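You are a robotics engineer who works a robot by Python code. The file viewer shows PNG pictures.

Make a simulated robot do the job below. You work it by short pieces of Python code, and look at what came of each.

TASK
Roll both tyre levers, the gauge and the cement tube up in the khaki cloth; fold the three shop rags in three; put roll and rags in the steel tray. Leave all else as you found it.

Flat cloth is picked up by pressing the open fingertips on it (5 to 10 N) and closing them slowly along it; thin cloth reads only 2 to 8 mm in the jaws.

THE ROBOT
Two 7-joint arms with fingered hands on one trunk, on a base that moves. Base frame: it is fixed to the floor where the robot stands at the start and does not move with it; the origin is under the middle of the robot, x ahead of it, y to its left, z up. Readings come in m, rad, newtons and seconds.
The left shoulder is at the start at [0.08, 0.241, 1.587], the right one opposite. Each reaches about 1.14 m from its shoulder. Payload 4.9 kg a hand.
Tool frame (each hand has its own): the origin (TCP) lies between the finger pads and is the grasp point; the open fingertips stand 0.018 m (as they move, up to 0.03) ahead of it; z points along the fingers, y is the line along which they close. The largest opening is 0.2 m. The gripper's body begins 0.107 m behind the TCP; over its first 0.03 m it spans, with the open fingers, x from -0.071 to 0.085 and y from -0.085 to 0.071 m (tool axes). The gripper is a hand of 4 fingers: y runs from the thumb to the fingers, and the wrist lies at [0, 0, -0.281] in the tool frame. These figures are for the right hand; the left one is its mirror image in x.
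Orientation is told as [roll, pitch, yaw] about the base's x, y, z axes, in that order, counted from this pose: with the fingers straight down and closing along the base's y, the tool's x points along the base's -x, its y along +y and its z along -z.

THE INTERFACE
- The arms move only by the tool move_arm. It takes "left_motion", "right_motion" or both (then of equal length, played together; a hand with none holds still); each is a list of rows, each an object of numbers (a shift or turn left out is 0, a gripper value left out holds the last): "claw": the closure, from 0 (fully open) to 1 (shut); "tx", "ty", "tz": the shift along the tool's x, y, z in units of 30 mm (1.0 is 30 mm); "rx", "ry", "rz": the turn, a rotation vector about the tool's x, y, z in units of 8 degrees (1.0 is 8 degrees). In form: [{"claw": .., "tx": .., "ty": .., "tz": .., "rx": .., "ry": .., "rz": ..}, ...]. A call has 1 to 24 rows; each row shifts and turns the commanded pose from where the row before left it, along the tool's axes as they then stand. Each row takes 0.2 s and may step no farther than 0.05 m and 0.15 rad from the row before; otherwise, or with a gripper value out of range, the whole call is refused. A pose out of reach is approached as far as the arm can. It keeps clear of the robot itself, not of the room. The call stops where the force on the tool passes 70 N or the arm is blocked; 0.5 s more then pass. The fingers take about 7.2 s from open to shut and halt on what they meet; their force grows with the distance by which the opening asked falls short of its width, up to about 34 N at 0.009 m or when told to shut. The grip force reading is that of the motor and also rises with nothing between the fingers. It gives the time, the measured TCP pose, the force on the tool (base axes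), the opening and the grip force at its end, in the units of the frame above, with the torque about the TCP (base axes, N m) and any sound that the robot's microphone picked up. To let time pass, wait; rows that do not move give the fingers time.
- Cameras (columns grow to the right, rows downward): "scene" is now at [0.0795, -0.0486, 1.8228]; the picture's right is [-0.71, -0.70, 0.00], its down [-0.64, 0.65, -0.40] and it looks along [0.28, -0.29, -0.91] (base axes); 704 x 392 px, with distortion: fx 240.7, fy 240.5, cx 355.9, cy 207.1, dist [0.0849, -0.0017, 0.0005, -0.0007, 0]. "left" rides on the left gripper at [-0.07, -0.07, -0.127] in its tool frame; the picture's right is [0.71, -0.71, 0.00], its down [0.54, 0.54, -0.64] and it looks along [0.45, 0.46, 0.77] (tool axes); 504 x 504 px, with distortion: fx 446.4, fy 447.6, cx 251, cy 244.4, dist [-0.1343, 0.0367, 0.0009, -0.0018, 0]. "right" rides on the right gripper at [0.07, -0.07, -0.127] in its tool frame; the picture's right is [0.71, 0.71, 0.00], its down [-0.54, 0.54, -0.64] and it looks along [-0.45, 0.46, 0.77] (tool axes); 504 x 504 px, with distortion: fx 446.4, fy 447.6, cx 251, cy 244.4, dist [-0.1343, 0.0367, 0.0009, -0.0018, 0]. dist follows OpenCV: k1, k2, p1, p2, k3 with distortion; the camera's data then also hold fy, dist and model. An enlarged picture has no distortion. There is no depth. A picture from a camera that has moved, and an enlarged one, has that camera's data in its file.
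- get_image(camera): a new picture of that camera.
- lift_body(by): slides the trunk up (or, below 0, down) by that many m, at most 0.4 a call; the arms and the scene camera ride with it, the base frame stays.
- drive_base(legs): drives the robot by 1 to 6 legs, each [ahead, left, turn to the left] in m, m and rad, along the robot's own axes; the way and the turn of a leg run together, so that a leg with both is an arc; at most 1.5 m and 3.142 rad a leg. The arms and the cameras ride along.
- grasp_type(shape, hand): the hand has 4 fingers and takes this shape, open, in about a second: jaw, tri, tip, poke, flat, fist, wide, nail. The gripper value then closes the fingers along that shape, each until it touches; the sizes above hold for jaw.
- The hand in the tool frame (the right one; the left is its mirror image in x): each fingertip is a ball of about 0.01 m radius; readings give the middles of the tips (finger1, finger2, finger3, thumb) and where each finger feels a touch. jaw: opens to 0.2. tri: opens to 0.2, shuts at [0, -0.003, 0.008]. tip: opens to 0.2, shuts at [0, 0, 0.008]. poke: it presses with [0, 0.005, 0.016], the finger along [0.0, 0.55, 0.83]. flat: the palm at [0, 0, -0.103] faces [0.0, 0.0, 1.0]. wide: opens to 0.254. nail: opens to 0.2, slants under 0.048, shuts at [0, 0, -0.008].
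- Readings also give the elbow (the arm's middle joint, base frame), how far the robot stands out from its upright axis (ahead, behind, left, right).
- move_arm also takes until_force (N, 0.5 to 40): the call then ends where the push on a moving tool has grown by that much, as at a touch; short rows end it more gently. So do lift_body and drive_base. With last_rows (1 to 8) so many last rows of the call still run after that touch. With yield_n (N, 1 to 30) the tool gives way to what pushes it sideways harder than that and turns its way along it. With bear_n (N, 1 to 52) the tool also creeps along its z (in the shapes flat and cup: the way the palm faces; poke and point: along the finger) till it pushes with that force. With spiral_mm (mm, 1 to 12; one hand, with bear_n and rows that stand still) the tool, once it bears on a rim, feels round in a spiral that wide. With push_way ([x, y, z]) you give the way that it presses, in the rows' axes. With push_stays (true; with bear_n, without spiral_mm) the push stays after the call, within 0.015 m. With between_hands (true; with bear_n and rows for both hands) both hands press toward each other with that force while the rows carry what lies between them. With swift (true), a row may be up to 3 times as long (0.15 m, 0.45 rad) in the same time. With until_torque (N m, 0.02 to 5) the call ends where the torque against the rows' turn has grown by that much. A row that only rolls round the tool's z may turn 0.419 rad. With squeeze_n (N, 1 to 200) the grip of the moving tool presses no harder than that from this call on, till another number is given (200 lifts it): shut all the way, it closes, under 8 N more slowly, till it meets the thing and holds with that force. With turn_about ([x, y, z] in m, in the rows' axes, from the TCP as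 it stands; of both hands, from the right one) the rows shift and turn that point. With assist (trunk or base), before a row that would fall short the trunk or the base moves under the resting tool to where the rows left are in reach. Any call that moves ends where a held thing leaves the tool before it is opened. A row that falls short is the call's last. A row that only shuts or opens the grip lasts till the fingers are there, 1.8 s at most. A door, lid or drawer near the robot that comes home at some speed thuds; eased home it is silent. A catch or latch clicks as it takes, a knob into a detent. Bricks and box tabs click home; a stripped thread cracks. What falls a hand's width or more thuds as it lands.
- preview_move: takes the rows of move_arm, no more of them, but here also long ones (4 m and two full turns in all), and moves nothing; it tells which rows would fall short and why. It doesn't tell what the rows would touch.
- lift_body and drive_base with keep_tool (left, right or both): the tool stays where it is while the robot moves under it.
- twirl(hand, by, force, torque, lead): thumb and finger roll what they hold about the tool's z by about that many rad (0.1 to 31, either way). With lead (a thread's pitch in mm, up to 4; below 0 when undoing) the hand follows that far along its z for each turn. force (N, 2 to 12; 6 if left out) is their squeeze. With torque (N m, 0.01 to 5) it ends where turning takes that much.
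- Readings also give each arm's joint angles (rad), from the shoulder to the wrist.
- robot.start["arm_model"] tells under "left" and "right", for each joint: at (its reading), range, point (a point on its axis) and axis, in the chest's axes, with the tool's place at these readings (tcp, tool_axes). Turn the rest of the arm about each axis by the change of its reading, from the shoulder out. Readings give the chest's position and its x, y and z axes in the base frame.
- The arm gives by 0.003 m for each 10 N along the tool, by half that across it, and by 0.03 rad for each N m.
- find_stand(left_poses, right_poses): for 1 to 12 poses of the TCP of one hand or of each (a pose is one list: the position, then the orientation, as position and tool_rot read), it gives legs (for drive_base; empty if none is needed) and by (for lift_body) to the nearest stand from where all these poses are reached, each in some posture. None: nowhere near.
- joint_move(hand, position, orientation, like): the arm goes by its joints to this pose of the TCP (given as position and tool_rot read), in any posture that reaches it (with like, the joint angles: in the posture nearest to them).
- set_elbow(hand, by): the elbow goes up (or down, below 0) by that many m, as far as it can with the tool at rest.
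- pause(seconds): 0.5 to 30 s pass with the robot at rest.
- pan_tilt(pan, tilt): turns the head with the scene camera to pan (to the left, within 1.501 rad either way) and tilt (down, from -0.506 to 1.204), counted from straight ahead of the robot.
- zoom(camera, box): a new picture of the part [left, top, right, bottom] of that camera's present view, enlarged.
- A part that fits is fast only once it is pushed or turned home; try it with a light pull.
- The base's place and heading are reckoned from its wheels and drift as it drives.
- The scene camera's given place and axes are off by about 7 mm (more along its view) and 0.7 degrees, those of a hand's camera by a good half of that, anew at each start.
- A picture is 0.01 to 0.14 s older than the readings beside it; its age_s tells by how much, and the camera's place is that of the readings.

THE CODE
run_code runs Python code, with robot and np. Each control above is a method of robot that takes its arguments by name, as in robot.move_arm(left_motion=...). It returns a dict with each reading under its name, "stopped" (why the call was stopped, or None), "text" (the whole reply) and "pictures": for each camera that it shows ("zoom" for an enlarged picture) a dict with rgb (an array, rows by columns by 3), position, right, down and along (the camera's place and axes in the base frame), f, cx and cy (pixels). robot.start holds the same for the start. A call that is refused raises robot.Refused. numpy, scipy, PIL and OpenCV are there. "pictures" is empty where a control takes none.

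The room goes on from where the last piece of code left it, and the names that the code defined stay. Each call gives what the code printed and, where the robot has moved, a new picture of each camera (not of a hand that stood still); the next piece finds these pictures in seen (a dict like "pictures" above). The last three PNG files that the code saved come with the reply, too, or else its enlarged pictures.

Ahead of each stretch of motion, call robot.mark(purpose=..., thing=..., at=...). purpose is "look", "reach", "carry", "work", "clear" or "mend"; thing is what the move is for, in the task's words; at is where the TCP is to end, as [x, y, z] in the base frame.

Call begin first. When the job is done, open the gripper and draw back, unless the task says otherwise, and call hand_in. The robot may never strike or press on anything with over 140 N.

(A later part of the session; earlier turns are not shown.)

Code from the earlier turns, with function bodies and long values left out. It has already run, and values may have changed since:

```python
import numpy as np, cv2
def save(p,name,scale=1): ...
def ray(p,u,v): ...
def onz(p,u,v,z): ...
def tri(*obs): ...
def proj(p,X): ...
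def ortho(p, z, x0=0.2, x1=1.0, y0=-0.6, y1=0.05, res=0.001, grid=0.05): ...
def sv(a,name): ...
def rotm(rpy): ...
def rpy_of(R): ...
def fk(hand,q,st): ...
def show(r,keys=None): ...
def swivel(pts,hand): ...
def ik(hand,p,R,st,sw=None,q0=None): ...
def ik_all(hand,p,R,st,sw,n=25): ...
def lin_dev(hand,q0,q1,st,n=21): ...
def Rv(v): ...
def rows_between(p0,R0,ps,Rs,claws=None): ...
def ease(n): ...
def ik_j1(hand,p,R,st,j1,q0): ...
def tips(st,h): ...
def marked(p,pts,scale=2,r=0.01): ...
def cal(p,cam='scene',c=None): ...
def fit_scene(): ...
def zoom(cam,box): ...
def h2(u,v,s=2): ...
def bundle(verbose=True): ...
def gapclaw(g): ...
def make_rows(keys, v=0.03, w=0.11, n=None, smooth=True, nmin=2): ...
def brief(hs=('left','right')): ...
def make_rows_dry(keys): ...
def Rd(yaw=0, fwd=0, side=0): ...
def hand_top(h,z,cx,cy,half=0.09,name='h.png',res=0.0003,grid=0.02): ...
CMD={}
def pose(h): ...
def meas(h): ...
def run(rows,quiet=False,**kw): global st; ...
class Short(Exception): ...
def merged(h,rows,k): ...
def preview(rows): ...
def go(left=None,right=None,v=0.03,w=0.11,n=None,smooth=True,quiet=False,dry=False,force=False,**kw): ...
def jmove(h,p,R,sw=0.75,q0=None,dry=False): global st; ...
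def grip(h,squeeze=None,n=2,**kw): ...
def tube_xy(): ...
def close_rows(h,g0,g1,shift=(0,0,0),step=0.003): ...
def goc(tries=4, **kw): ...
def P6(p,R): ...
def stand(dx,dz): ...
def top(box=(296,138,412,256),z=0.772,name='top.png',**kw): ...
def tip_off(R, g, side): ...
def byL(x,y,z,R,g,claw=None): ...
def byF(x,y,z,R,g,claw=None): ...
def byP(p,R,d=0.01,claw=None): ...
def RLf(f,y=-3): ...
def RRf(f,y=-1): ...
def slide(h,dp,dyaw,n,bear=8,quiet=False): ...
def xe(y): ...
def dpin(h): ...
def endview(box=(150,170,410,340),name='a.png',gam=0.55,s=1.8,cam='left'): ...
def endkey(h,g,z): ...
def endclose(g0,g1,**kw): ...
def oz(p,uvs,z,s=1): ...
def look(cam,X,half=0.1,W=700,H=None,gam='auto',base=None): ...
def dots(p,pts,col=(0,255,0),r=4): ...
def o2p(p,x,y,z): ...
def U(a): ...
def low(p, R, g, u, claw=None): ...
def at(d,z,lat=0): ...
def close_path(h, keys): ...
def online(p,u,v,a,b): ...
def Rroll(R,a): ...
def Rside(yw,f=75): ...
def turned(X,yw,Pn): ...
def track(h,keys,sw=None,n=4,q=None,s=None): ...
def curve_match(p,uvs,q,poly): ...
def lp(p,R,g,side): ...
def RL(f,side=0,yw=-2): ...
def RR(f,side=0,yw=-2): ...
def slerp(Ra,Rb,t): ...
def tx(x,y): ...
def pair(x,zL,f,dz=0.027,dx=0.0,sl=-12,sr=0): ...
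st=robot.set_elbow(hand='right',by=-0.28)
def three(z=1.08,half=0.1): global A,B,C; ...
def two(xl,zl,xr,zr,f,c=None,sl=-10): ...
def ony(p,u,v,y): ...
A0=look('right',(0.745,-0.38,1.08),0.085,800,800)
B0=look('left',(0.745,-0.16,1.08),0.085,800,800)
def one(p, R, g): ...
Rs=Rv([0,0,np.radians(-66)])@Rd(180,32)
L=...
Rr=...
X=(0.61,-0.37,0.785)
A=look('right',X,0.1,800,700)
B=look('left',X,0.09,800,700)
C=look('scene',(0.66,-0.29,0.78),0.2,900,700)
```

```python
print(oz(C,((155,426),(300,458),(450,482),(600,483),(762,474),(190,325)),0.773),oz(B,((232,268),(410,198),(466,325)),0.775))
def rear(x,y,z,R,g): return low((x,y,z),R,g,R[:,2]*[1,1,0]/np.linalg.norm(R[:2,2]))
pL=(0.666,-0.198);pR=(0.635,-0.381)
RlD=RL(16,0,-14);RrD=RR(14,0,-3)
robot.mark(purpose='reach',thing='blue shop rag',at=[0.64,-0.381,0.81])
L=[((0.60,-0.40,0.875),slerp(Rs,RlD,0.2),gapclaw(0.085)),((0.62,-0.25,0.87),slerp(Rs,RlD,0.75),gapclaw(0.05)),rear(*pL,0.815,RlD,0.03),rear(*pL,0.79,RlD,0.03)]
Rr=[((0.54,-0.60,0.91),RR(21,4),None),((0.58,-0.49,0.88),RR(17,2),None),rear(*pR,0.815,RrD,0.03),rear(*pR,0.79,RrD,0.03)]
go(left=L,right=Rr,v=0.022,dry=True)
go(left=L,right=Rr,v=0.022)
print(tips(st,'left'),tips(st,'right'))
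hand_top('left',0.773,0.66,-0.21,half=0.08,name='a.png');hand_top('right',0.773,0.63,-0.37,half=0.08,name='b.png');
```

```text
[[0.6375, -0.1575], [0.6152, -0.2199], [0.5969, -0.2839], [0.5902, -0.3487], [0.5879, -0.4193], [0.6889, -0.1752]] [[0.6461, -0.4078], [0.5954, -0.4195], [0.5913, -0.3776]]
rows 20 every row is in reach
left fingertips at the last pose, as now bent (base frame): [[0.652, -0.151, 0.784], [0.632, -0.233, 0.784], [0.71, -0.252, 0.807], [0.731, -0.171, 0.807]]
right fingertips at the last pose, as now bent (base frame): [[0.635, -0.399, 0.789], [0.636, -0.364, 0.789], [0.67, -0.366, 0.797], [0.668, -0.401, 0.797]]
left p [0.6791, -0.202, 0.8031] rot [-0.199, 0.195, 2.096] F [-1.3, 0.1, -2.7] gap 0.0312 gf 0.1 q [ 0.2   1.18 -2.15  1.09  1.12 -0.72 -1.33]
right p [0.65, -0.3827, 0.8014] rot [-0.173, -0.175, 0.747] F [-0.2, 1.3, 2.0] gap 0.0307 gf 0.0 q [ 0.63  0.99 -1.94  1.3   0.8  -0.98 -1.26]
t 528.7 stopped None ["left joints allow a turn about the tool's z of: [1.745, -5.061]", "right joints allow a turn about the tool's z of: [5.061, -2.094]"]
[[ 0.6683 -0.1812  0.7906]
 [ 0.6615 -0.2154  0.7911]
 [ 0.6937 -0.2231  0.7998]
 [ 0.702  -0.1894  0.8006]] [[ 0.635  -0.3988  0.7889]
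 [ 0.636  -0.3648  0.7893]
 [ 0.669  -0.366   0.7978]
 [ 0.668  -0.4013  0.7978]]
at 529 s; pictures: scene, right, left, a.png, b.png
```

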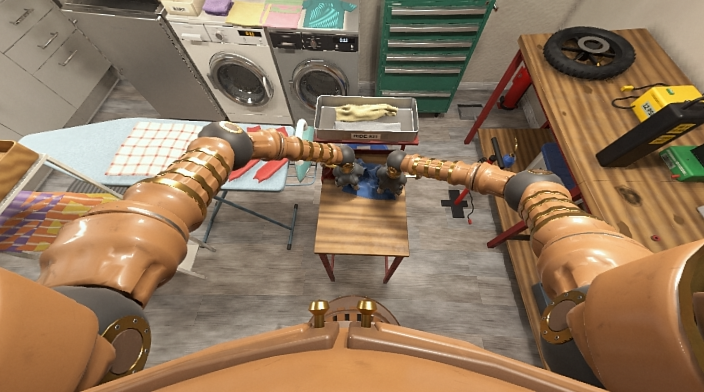

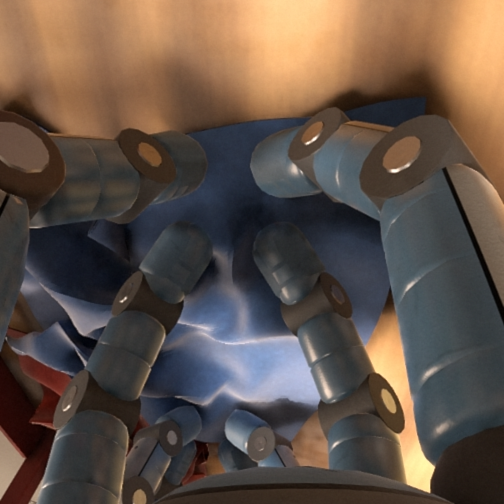

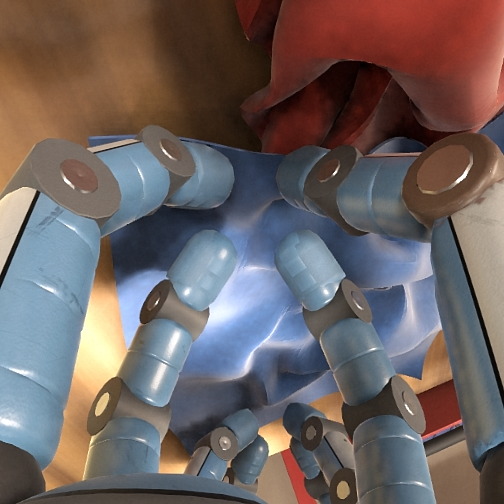

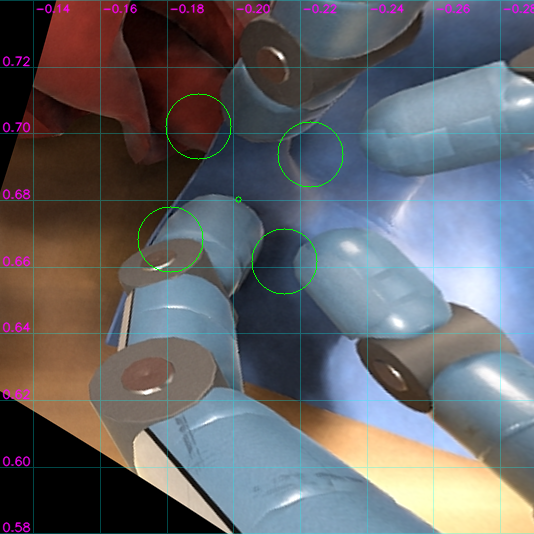

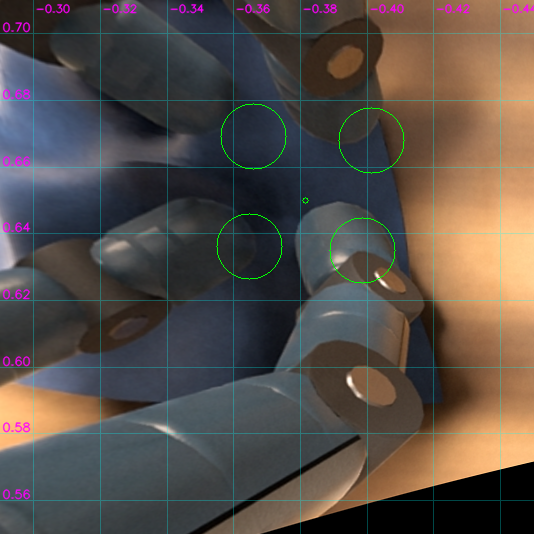

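```python
def slide2(tgt,n,bear=6,**kw):
    # tgt: {hand:(dx,dy,dyaw)}; both hands press and slide
    rows={};t=ease(n)
    for h,(dx,dy,dyaw) in tgt.items():
        p,R=pose(h);c=tips(st,h);c=c[np.argsort(c[:,2])[:2]].mean(0)
        Rz=[Rv([0,0,np.radians(dyaw)*a]) for a in t]
        rows[h]=rows_between(p,R,[c+np.array([dx,dy,0])*a+Z@(p-c) for a,Z in zip(t,Rz)],[Z@R for Z in Rz])
    tx_=preview(rows)
    if 'every row is in reach' not in tx_: raise Short(tx_)
    return run(rows,bear_n=bear,**kw)
def rearc(h):
    c=tips(st,h);return c[np.argsort(c[:,2])[:2]].mean(0)
RlD=RL(16,0,-19);RrD=RR(14,0,-2)
robot.mark(purpose='work',thing='blue shop rag',at=[0.445,-0.367,0.79])
go(left=[rear(0.657,-0.203,0.7835,RlD,0.03)],right=[rear(0.624,-0.381,0.7835,RrD,0.03)],v=0.01,quiet=True)
run({h:[{}]*4 for h in('left','right')},bear_n=6);print(rearc('left'),rearc('right'))
cl,cr=rearc('left'),rearc('right')
slide2({'left':(xe(-0.17)+0.114-cl[0],-0.17-cl[1],17),'right':(xe(-0.367)+0.114-cr[0],-0.367-cr[1],0)},20,push_stays=True)
print(rearc('left'),rearc('right'))
C=look('scene',(0.55,-0.27,0.775),0.25,1000,800);sv(C['rgb'],'c.png')
```

```text
left p [0.6714, -0.2086, 0.793] rot [-0.197, 0.192, 2.011] F [-3.5, 0.5, 5.1] gap 0.03 gf 0.0 q [ 0.19  1.16 -2.16  1.07  1.14 -0.69 -1.43]
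right p [0.6395, -0.3823, 0.7929] rot [-0.171, -0.173, 0.761] F [0.3, 1.4, 5.2] gap 0.0302 gf 0.1 q [ 0.65  0.98 -1.96  1.31  0.79 -0.97 -1.27]
t 530.9 stopped None ['left_mean force: [-3.11, 0.38, 2.24]', 'left_touch: [-, [-0.0059, 0.0212, 0.0195], -, -]', 'right_mean force: [0.35, 1.27, 3.73]', "left joints allow a turn about the tool's z of: [1.571, -5.061]", "right joints allow a turn about the tool's z of: [5.061, -2.094]"]
[ 0.6594 -0.2035  0.7815] [ 0.6251 -0.3817  0.7811]
left p [0.4543, -0.1718, 0.796] rot [-0.195, 0.197, 2.302] F [3.3, -0.8, 17.9] gap 0.0314 gf 0.0 q [ 0.51  1.06 -2.27  1.71  0.55 -1.07 -0.66]
right p [0.4476, -0.3678, 0.795] rot [-0.171, -0.173, 0.761] F [4.0, 1.3, 12.8] gap 0.0312 gf 0.0 q [ 0.95  0.92 -2.24  1.79  0.46 -1.16 -0.96]
t 535.4 stopped None ['left_still pressing with: 6', 'left_touch: [[-0.0252, 0.0078, 0.0203], [-0.007, 0.0262, 0.0215], -, -]', 'right_still pressing with: 6', 'right_touch: [[0.0247, 0.0066, 0.0199], [0.0075, 0.0274, 0.0203], -, -]', "left joints allow a turn about the tool's z of: [2.793, -4.712]", "right joints allow a turn about the tool's z of: [4.712, -2.618]"]
[ 0.4371 -0.171   0.7819] [ 0.43   -0.3669  0.7818]
at 535 s; pictures: scene, right, left, c.png
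```

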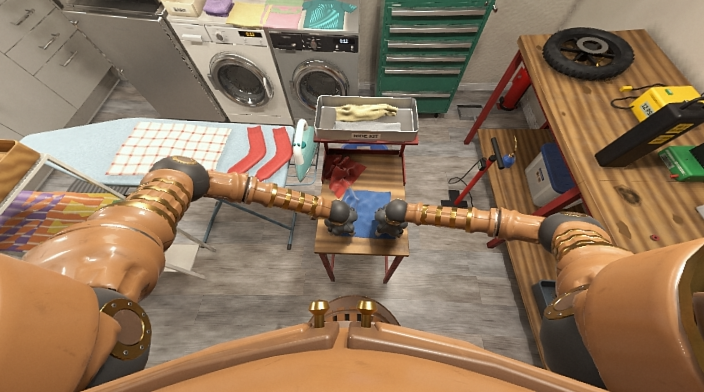

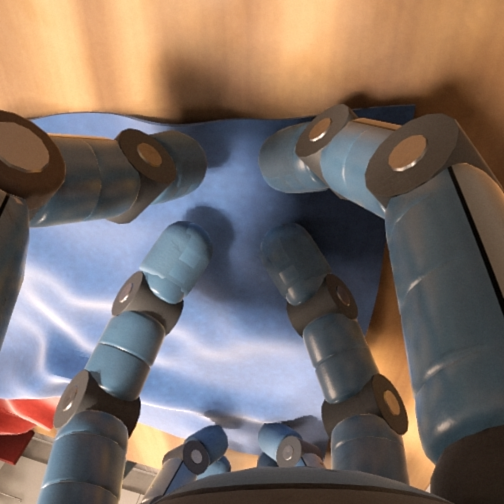

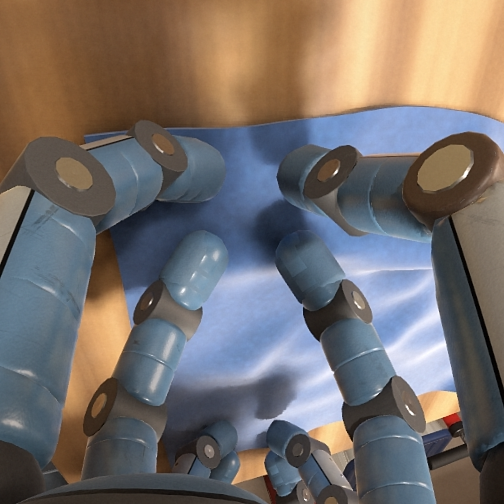

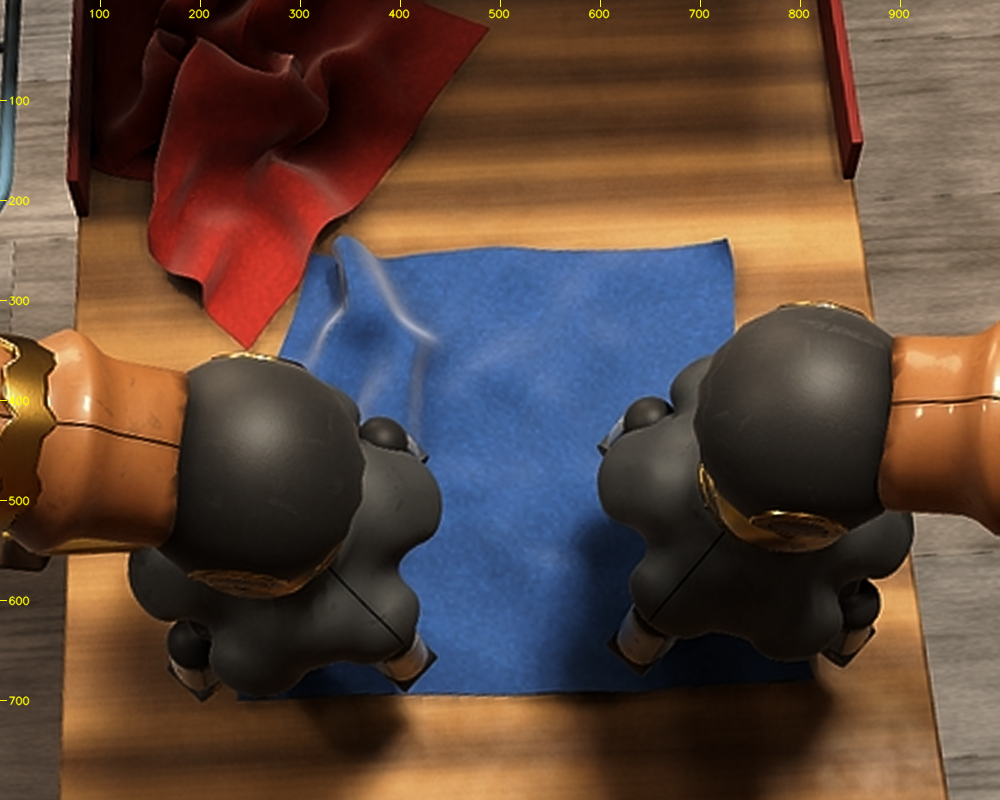

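```python
fe=oz(C,((242,699),(520,693),(810,680)),0.773);print(fe,[round(xe(y),4) for x,y in fe])
st=robot.pause(seconds=0.5);print(st['left_wrist_force'],st['right_wrist_force'])
d=np.mean([x-(xe(y)-0.021) for x,y in fe]);print(d)
robot.mark(purpose='work',thing='blue shop rag',at=[0.347,-0.368,0.795])
st=robot.drive_base(legs=[[-round(float(d),3),0,0]]);CMD.clear();brief();print(st['robot x, y, heading'])
print(rearc('left'),rearc('right'))
hand_top('left',0.771,0.34,-0.18,half=0.07,name='a.png');hand_top('right',0.771,0.335,-0.36,half=0.07,name='b.png')
C=look('scene',(0.40,-0.27,0.775),0.23,1000,600);sv(C['rgb'],'c.png')
```

```text
[[0.4037, -0.1362], [0.3957, -0.2663], [0.3906, -0.4029]] [0.3258, 0.3213, 0.3167]
[1.8, -0.5, 10.8] [2.6, 2.0, 10.3]
0.09639053333333332
left p [0.3535, -0.1742, 0.7945] rot [-0.197, 0.197, 2.297] F [-0.4, 0.1, 4.3] gap 0.0314 gf 0.0 q [ 0.51  1.05 -2.28  1.72  0.54 -1.08 -0.65]
right p [0.3481, -0.3709, 0.7937] rot [-0.171, -0.173, 0.757] F [1.1, 1.8, 3.3] gap 0.031 gf 0.1 q [ 0.95  0.91 -2.25  1.79  0.46 -1.16 -0.96]
t 537.7 stopped None []
[-0.1717, -0.2209, 0.013]
[ 0.3392 -0.173   0.7817] [ 0.3327 -0.3707  0.7818]
at 538 s; pictures: scene, right, left, a.png, b.png, c.png
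```

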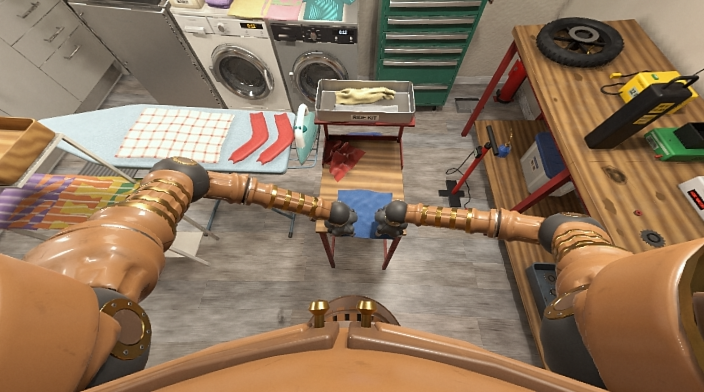

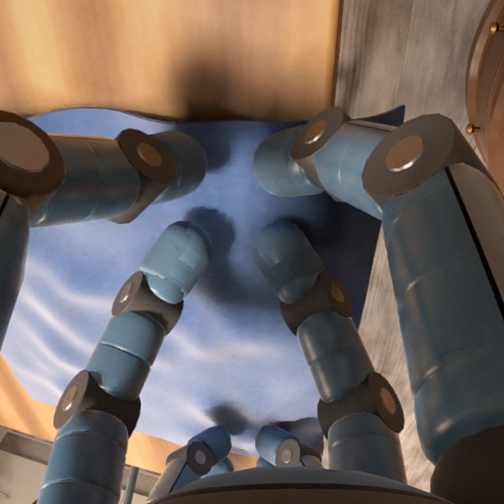

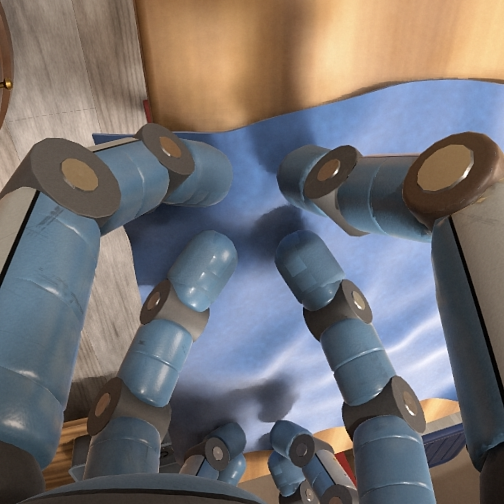

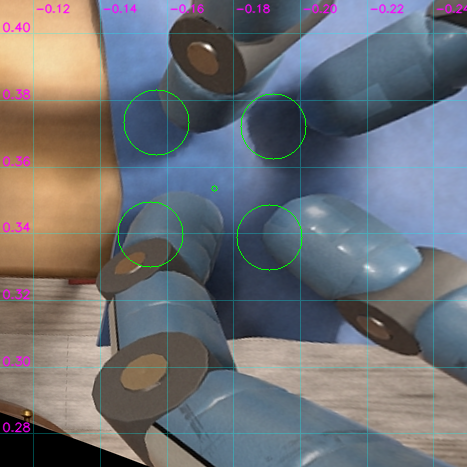

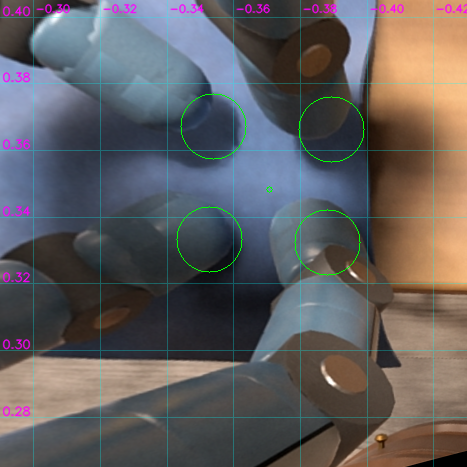

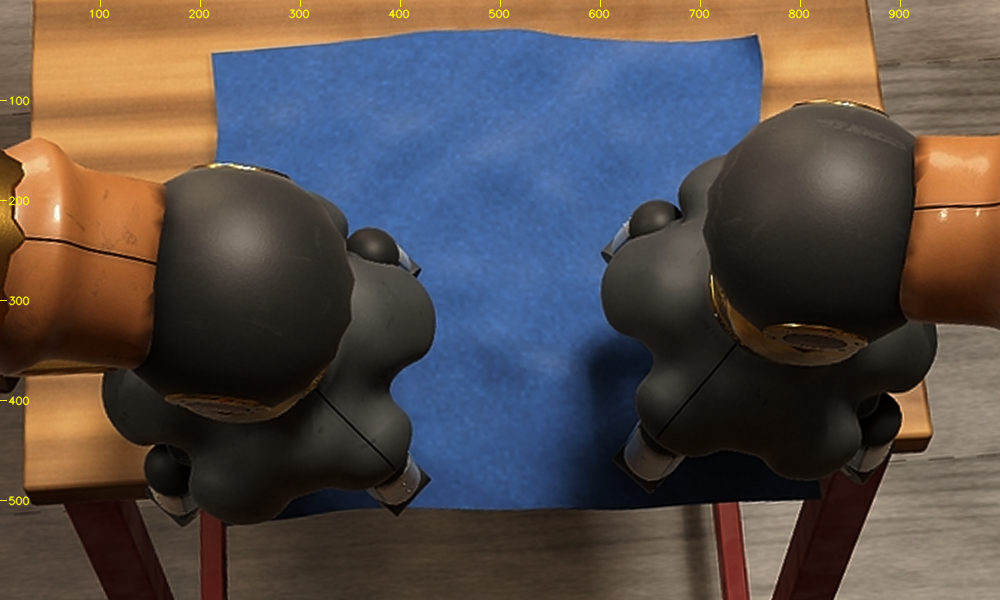

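```python
print(oz(C,((212,53),(480,30),(758,35),(820,497)),0.773))
def scoop_keys(y,R,ex=0.0):
    e=xe(y)+ex;g=0.066
    return [byL(e-0.036,y,0.785,R,g),byL(e-0.037,y,0.742,R,g),byL(e-0.012,y,0.7415,R,g),byL(e-0.013,y,0.752,R,g),byL(e-0.013,y,0.763,R,0.058),byL(e-0.01,y,0.775,R,0.048),byL(e-0.005,y,0.78,R,0.036),byL(e-0.001,y,0.784,R,0.022)]
for f in(45,42,39):
    SL=scoop_keys(-0.173,RL(f));SR=scoop_keys(-0.372,RR(f))
    up_=lambda h:(pose(h)[0]+[-0.004,0,0.018],None,None)
    print(f);go(left=[up_('left')]+SL,right=[up_('right')]+SR,dry=True)
```

```text
[[0.545, -0.1432], [0.5462, -0.2735], [0.5311, -0.4078], [0.2919, -0.4028]]
45
rows 16 right hand would fall short: row 6, 7, 8 (row 6: joint 3 at its end (1 is at the shoulder); short by 0.005 m and 0.052 rad; another posture of the arm reaches the last pose; with assist the robot looks for a place from which the rows are in reach)
left fingertips at the last pose, as now bent (base frame): [[0.323, -0.155, 0.781], [0.321, -0.191, 0.781], [0.346, -0.192, 0.807], [0.348, -0.156, 0.807]]
right fingertips at the last pose, as now bent (base frame): [[0.315, -0.389, 0.781], [0.316, -0.354, 0.781], [0.341, -0.355, 0.806], [0.34, -0.39, 0.806]]
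42
rows 15 right hand would fall short: row 6, 7 (row 6: joint 3 at its end (1 is at the shoulder); short by 0.004 m and 0.087 rad; another posture of the arm reaches the last pose; with assist the robot looks for a place from which the rows are in reach)
left fingertips at the last pose, as now bent (base frame): [[0.322, -0.155, 0.782], [0.321, -0.191, 0.782], [0.347, -0.192, 0.805], [0.349, -0.156, 0.805]]
right fingertips at the last pose, as now bent (base frame): [[0.315, -0.389, 0.781], [0.316, -0.354, 0.781], [0.342, -0.355, 0.805], [0.341, -0.39, 0.805]]
39
rows 15 right hand would fall short: row 7 (row 7: joint 3 at its end (1 is at the shoulder); short by 0.03 m and 0.0 rad; another posture of the arm reaches the last pose; with assist the robot looks for a place from which the rows are in reach)
left fingertips at the last pose, as now bent (base frame): [[0.322, -0.155, 0.782], [0.321, -0.191, 0.782], [0.349, -0.192, 0.804], [0.35, -0.156, 0.804]]
right fingertips at the last pose, as now bent (base frame): [[0.315, -0.389, 0.781], [0.316, -0.354, 0.781], [0.343, -0.355, 0.803], [0.342, -0.39, 0.803]]
at 538 s; pictures: scene
```

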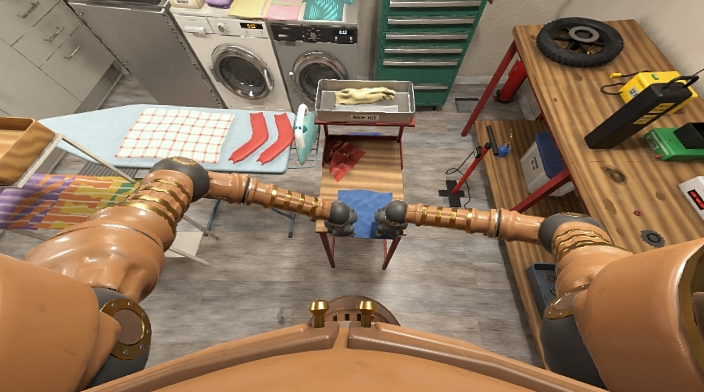

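```python
robot.mark(purpose='reach',thing='blue shop rag',at=[0.325,-0.372,0.79])
go(left=[(pose('left')[0]+[0,0,0.022],RL(26),gapclaw(0.045))],right=[(pose('right')[0]+[0,0,0.022],RR(26),gapclaw(0.045))],v=0.012,quiet=True)
st=robot.drive_base(legs=[[-0.05,0,0]]);CMD.clear();print(st['stopped'],st['robot x, y, heading'])
SL=scoop_keys(-0.173,RL(45));SR=scoop_keys(-0.372,RR(45))
go(left=SL,right=SR,dry=True)
go(left=SL[:2],right=SR[:2],v=0.014)
hand_top('left',0.771,0.32,-0.18,half=0.07,name='a.png');hand_top('right',0.771,0.315,-0.36,half=0.07,name='b.png');
```

```text
stopped in leg 1: the robot was blocked (the scanner: something stands in the base's way); the commanded pose is now the measured one [-0.1833, -0.2226, 0.006]
rows 13 right hand would fall short: row 4, 5 (row 4: joint 3 at its end (1 is at the shoulder); short by 0.007 m and 0.087 rad; another posture of the arm reaches the last pose; with assist the robot looks for a place from which the rows are in reach)
left fingertips at the last pose, as now bent (base frame): [[0.318, -0.15, 0.778], [0.317, -0.196, 0.778], [0.349, -0.197, 0.81], [0.351, -0.152, 0.81]]
right fingertips at the last pose, as now bent (base frame): [[0.311, -0.394, 0.777], [0.312, -0.349, 0.778], [0.344, -0.35, 0.81], [0.342, -0.395, 0.81]]
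Traceback (most recent call last):
  File "code183", line 6, in <module>
    go(left=SL[:2],right=SR[:2],v=0.014)
    ~~^^^^^^^^^^^^^^^^^^^^^^^^^^^^^^^^^^
  File "code32", line 18, in go
    if 'every row is in reach' not in t and not force: raise Short(t)
                                                       ^^^^^^^^^^^^^^
Short: right hand would fall short: row 3, 4, 5, 6, 7 (row 3: joint 3 at its end (1 is at the shoulder); short by 0.004 m and 0.035 rad; another posture of the arm reaches the last pose; with assist the robot looks for a place from which the rows are in reach)
left fingertips at the last pose, as now bent (base frame): [[0.293, -0.15, 0.747], [0.292, -0.196, 0.747], [0.324, -0.197, 0.779], [0.326, -0.152, 0.779]]
right fingertips at the last pose, as now bent (base frame): [[0.286, -0.395, 0.746], [0.287, -0.349, 0.747], [0.319, -0.35, 0.779], [0.318, -0.396, 0.779]]
at 542 s; pictures: scene, right, left
```

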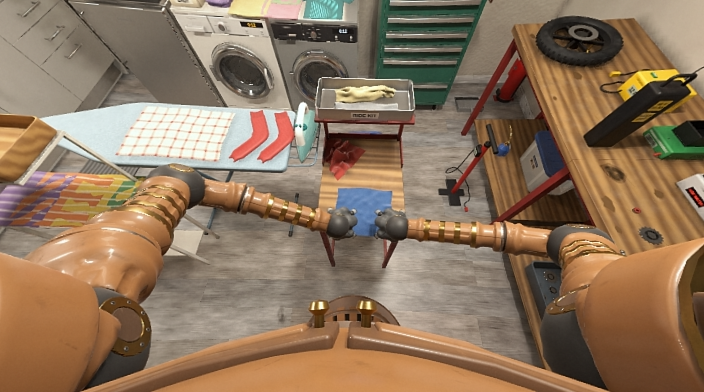

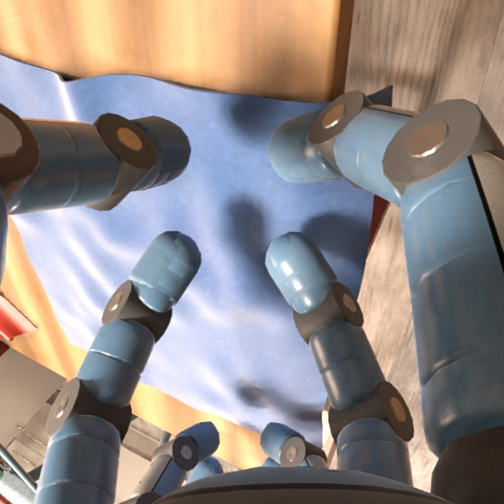

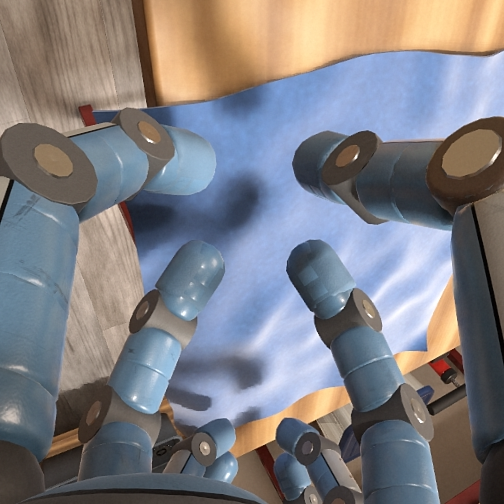

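```python
def scoop2(y,Rf,f0,f1,ex=0.0,g0=0.072):
    e=xe(y)+ex;Ra=Rf(f0);Rb=Rf(f1);Rm=Rf((f0+f1)/2)
    return [byL(e-0.035,y,0.785,Ra,g0),byL(e-0.036,y,0.7455,Ra,g0),byL(e-0.0125,y,0.7435,Rm,g0),byL(e-0.013,y,0.752,Rb,0.066),byL(e-0.013,y,0.763,Rb,0.058),byL(e-0.01,y,0.775,Rb,0.048),byL(e-0.005,y,0.78,Rb,0.036),byL(e-0.001,y,0.784,Rb,0.022)]
import io,contextlib
def dry1(**kw):
    s=io.StringIO()
    with contextlib.redirect_stdout(s): go(dry=True,**kw)
    return s.getvalue().split('\n')[0][:200]
for f0,f1,yw in((40,45,-2),(38,44,-2),(40,45,-7),(38,44,-7),(36,43,-7)):
    SR=scoop2(-0.372,lambda f:RR(f,0,yw),f0,f1);SL=scoop2(-0.173,lambda f:RL(f),f0,f1)
    print(f0,f1,yw,dry1(left=SL,right=SR,v=0.012),[round((k[0]+tip_off(k[1],0.2*(1-k[2]),[1,0,0.5]))[2],4) for k in SR])
```

```text
40 45 -2 rows 17 right hand would fall short: row 6, 7 (row 6: joint 3 at its end (1 is at the shoulder); short by 0.008 m and 0.0 rad; another posture of the arm reaches the last pose; with assist the robot l [np.float64(0.8264), np.float64(0.7869), np.float64(0.787), np.float64(0.7945), np.float64(0.8015), np.float64(0.8085), np.float64(0.8075), np.float64(0.8045)]
38 44 -2 rows 17 right hand would fall short: row 11 (row 11: joint 3 at its end (1 is at the shoulder); short by 0.007 m and 0.017 rad; another posture of the arm reaches the last pose; with assist the robot  [np.float64(0.8246), np.float64(0.7851), np.float64(0.7857), np.float64(0.7938), np.float64(0.8008), np.float64(0.8079), np.float64(0.807), np.float64(0.8041)]
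40 45 -7 rows 17 every row is in reach [np.float64(0.8264), np.float64(0.7869), np.float64(0.787), np.float64(0.7945), np.float64(0.8015), np.float64(0.8085), np.float64(0.8075), np.float64(0.8045)]
38 44 -7 rows 17 every row is in reach [np.float64(0.8246), np.float64(0.7851), np.float64(0.7857), np.float64(0.7938), np.float64(0.8008), np.float64(0.8079), np.float64(0.807), np.float64(0.8041)]
36 43 -7 rows 17 every row is in reach [np.float64(0.8228), np.float64(0.7833), np.float64(0.7844), np.float64(0.793), np.float64(0.8001), np.float64(0.8073), np.float64(0.8065), np.float64(0.8038)]
at 542 s; pictures: scene
```

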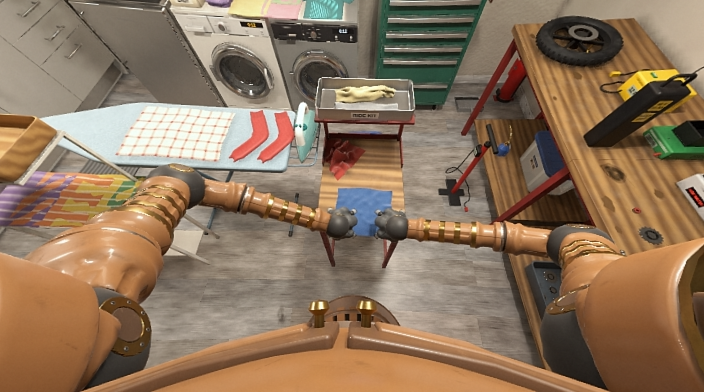

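```python
hand_top('left',0.77,0.33,-0.16,half=0.07,name='a.png',res=0.0002,grid=0.01);hand_top('right',0.77,0.325,-0.38,half=0.07,name='b.png',res=0.0002,grid=0.01);print(xe(-0.12),xe(-0.42))
```

```text
0.326324 0.316124
at 542 s; pictures: a.png, b.png
```

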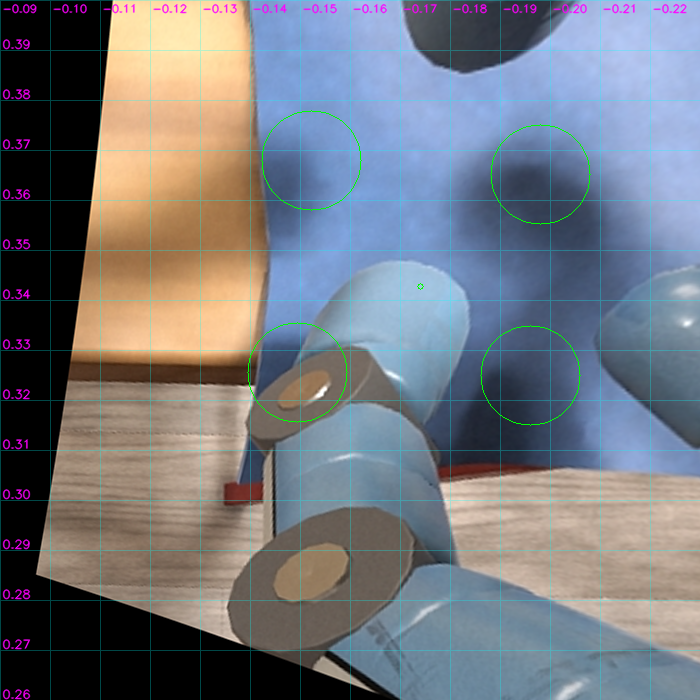

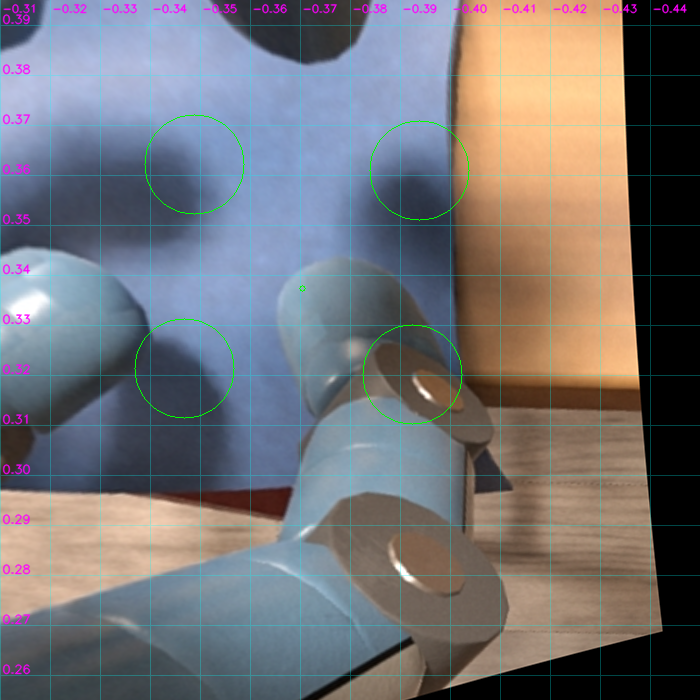

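```python
SL=scoop2(-0.174,lambda f:RL(f),40,45,0.001);SR=scoop2(-0.371,lambda f:RR(f,0,-7),40,45,-0.001)
robot.mark(purpose='reach',thing='blue shop rag',at=[float(x) for x in SR[-1][0]])
go(left=SL[:3],right=SR[:3],v=0.013)
run({'left':close_path('left',SL[3:]),'right':close_path('right',SR[3:])})
A0=look('right',pose('right')[0],0.05,700,700);B0=look('left',pose('left')[0],0.05,700,700)
grip(['left','right'],10,n=3)
A=look('right',pose('right')[0],0.05,700,700);B=look('left',pose('left')[0],0.05,700,700)
sv(np.hstack([B0['rgb'],A0['rgb']]),'a.png');sv(np.hstack([B['rgb'],A['rgb']]),'b.png')
```

```text
Traceback (most recent call last):
  File "code186", line 3, in <module>
    go(left=SL[:3],right=SR[:3],v=0.013)
    ~~^^^^^^^^^^^^^^^^^^^^^^^^^^^^^^^^^^
  File "code32", line 18, in go
    if 'every row is in reach' not in t and not force: raise Short(t)
                                                       ^^^^^^^^^^^^^^
Short: right hand would fall short: row 7 (row 7: joint 3 at its end (1 is at the shoulder); short by 0.004 m and 0.0 rad; another posture of the arm reaches the last pose; with assist the robot looks for a place from which the rows are in reach)
left fingertips at the last pose, as now bent (base frame): [[0.321, -0.151, 0.75], [0.32, -0.197, 0.75], [0.353, -0.198, 0.781], [0.354, -0.153, 0.781]]
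right fingertips at the last pose, as now bent (base frame): [[0.309, -0.394, 0.749], [0.314, -0.349, 0.75], [0.347, -0.353, 0.78], [0.342, -0.398, 0.78]]
at 542 s; pictures: scene
```

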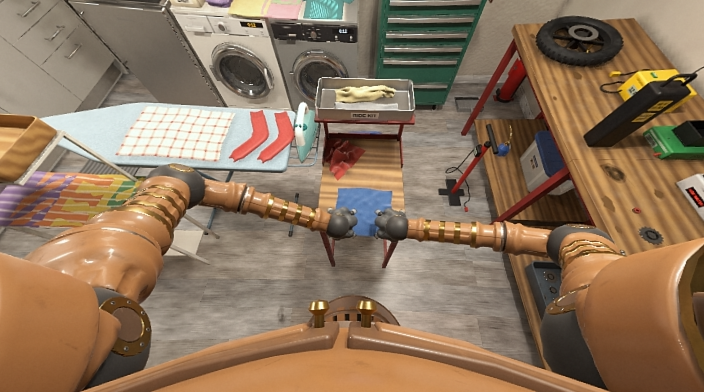

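```python
SR=scoop2(-0.371,lambda f:RR(f,0,-8),37.5,43,-0.0015,g0=0.074)
print(dry1(left=SL,right=SR,v=0.012))
go(left=SL[:3],right=SR[:3],v=0.013)
rows={'left':close_path('left',SL[3:]),'right':close_path('right',SR[3:])};print(len(rows['left']),len(rows['right']))
def pad(rows):
    n=max(map(len,rows.values()));return {h:r+[{}]*(n-len(r)) for h,r in rows.items()}
run(pad(rows))
A0=look('right',pose('right')[0],0.05,700,700);B0=look('left',pose('left')[0],0.05,700,700)
grip(['left','right'],10,n=3)
A=look('right',pose('right')[0],0.05,700,700);B=look('left',pose('left')[0],0.05,700,700)
sv(np.hstack([B0['rgb'],A0['rgb']]),'a.png');sv(np.hstack([B['rgb'],A['rgb']]),'b.png')
```

```text
rows 17 every row is in reach
left p [0.3309, -0.1747, 0.7707] rot [-0.578, 0.499, 2.169] F [-1.9, -1.0, -3.4] gap 0.0737 gf 0.0 q [ 0.54  0.87 -2.46  1.68 -0.18 -1.29 -0.28]
right p [0.3241, -0.3741, 0.7708] rot [-0.539, -0.478, 0.782] F [-2.6, 1.8, 1.8] gap 0.0744 gf 0.0 q [ 1.1   0.76 -2.52  1.77 -0.31 -1.22 -0.55]
t 544.2 stopped None ["left joints allow a turn about the tool's z of: [2.967, -4.014]", "right joints allow a turn about the tool's z of: [3.84, -2.793]", 'stops so far: 1']
12 12
left p [0.3285, -0.1736, 0.7997] rot [-0.616, 0.52, 2.152] F [-2.0, 0.0, -2.1] gap 0.0233 gf 0.1 q [ 0.55  0.9  -2.48  1.76 -0.2  -1.36 -0.28]
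right p [0.3205, -0.3719, 0.8] rot [-0.579, -0.504, 0.801] F [-1.9, 1.8, -0.4] gap 0.0228 gf 5.9 q [ 1.11  0.78 -2.53  1.84 -0.35 -1.29 -0.54]
t 549.4 stopped None ["left joints allow a turn about the tool's z of: [2.967, -4.014]", "right joints allow a turn about the tool's z of: [3.665, -2.618]", 'stops so far: 1']
left p [0.3284, -0.1737, 0.7997] rot [-0.616, 0.52, 2.152] F [-2.1, 0.0, -2.1] gap 0.0 gf 9.7 q [ 0.55  0.9  -2.48  1.76 -0.2  -1.36 -0.28]
right p [0.3205, -0.3719, 0.8] rot [-0.579, -0.504, 0.801] F [-1.8, 1.7, -0.5] gap 0.0178 gf 9.8 q [ 1.11  0.78 -2.53  1.84 -0.35 -1.28 -0.54]
t 552.4 stopped None ['left_mean force: [-2.04, 0.01, -1.98]', 'right_mean force: [-1.85, 1.76, -0.44]', "left joints allow a turn about the tool's z of: [2.967, -4.014]", "right joints allow a turn about the tool's z of: [3.665, -2.618]", 'stops so far: 1']
at 553 s; pictures: scene, right, left, a.png, b.png
```

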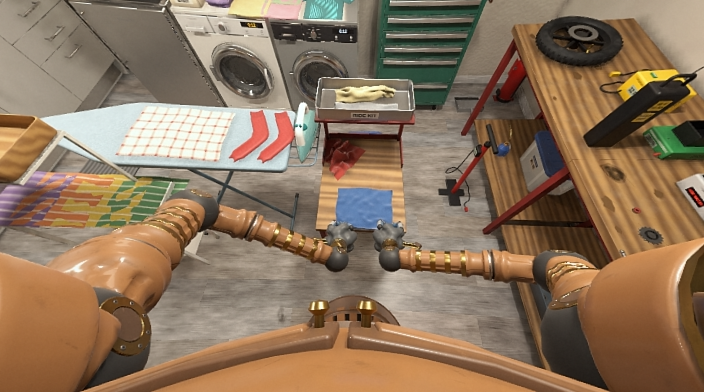

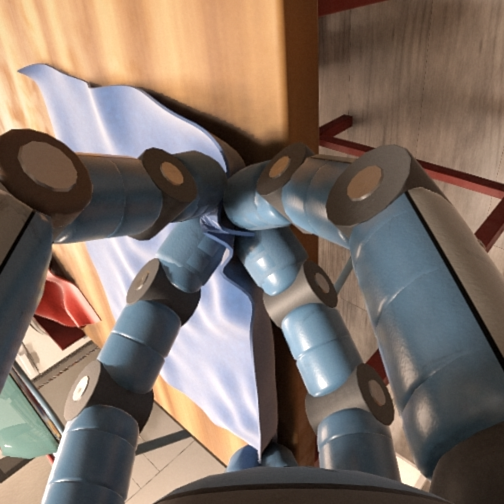

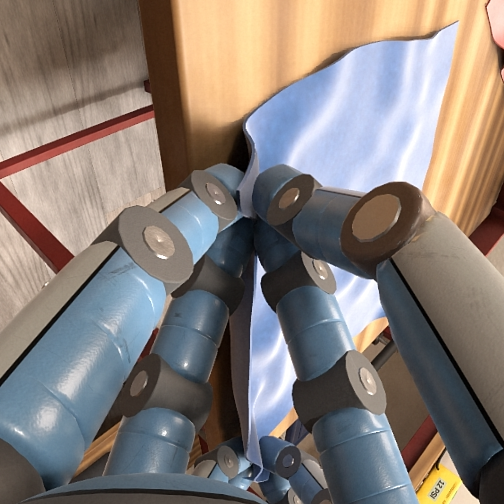

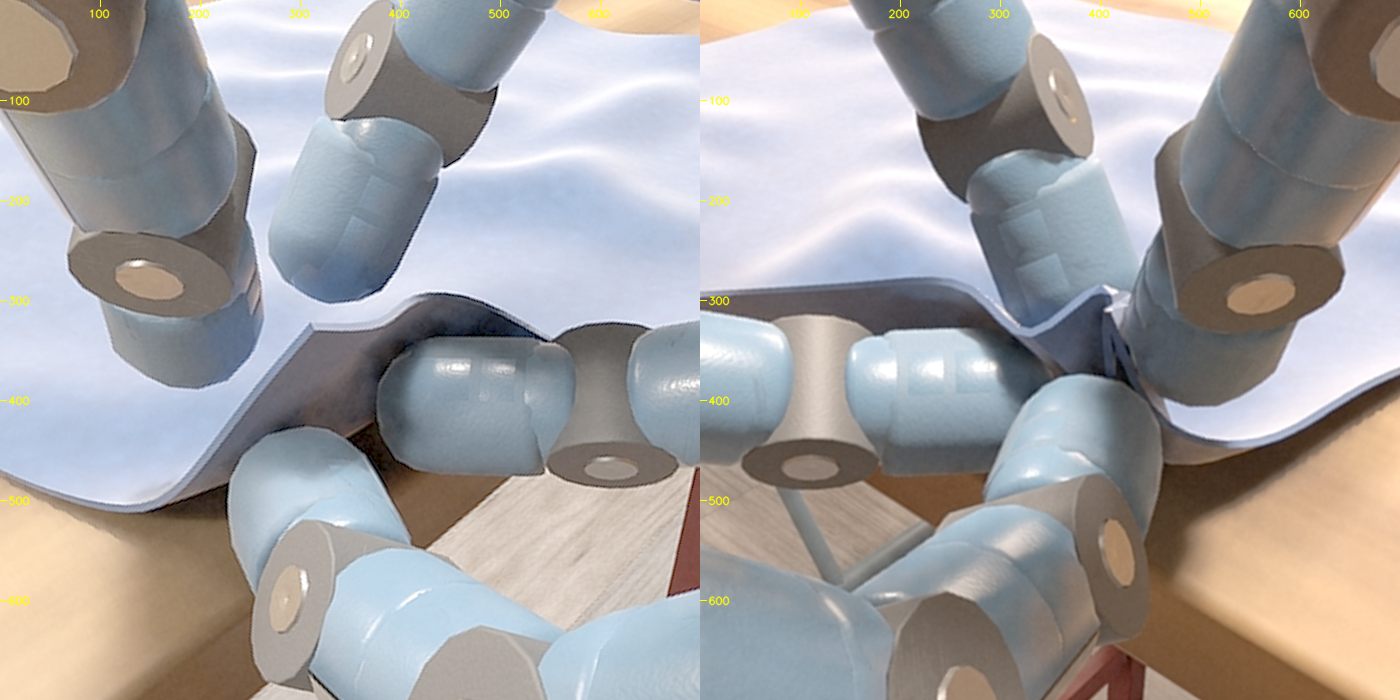

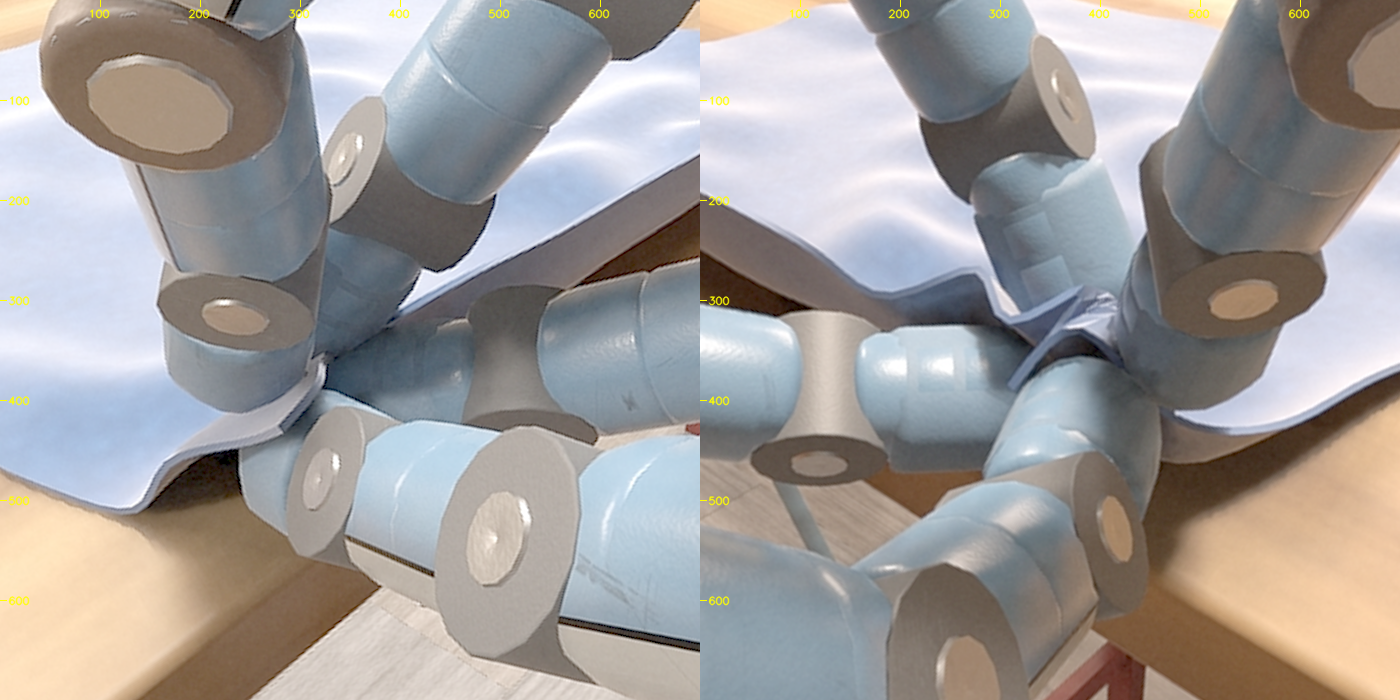

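```python
dl,dr=dpin('left'),dpin('right');print(dl,dr)
yL,yR=-0.169,-0.368
def pair(x,zL,f,dz=0.0,dx=0.0,sl=0,sr=0,c=None):
    return byP((tx(x,yL),yL,zL),RL(f,sl),dl,c),byP((tx(x,yR)+dx,yR,zL-dz),RR(f,sr),dr,c)
def goK(K,**kw): return goc(left=[k[0] for k in K],right=[k[1] for k in K],**kw)
robot.mark(purpose='carry',thing='blue shop rag',at=[0.49,-0.368,1.08])
goK([pair(0.35,0.84,42),pair(0.43,0.96,32),pair(0.49,1.07,24)],v=0.016,w=0.06)
X=np.array([0.49,-0.27,0.95])
C=look('scene',X,0.2,900,800);A=look('right',(0.49,-0.38,0.90),0.12,700,700);B=look('left',(0.49,-0.16,0.90),0.12,700,700)
sv(C['rgb'],'c.png');sv(np.hstack([B['rgb'],A['rgb']]),'a.png')
```

```text
0.012424999999999999 0.0055000000000000005
left p [0.4876, -0.1684, 1.0817] rot [-0.307, 0.292, 2.274] F [0.5, 0.1, -2.8] gap 0.0 gf 10.0 q [ 0.57  1.41 -1.91  1.98  0.84 -1.3  -0.82]
right p [0.4854, -0.3675, 1.0758] rot [-0.309, -0.291, 0.799] F [-3.2, 1.9, -1.2] gap 0.0178 gf 9.6 q [ 0.86  1.17 -1.79  2.06  0.7  -1.46 -1.05]
t 558.9 stopped None ["left joints allow a turn about the tool's z of: [2.793, -4.887]", "right joints allow a turn about the tool's z of: [5.061, -2.793]", 'stops so far: 1']
at 560 s; pictures: scene, right, left, c.png, a.png
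```

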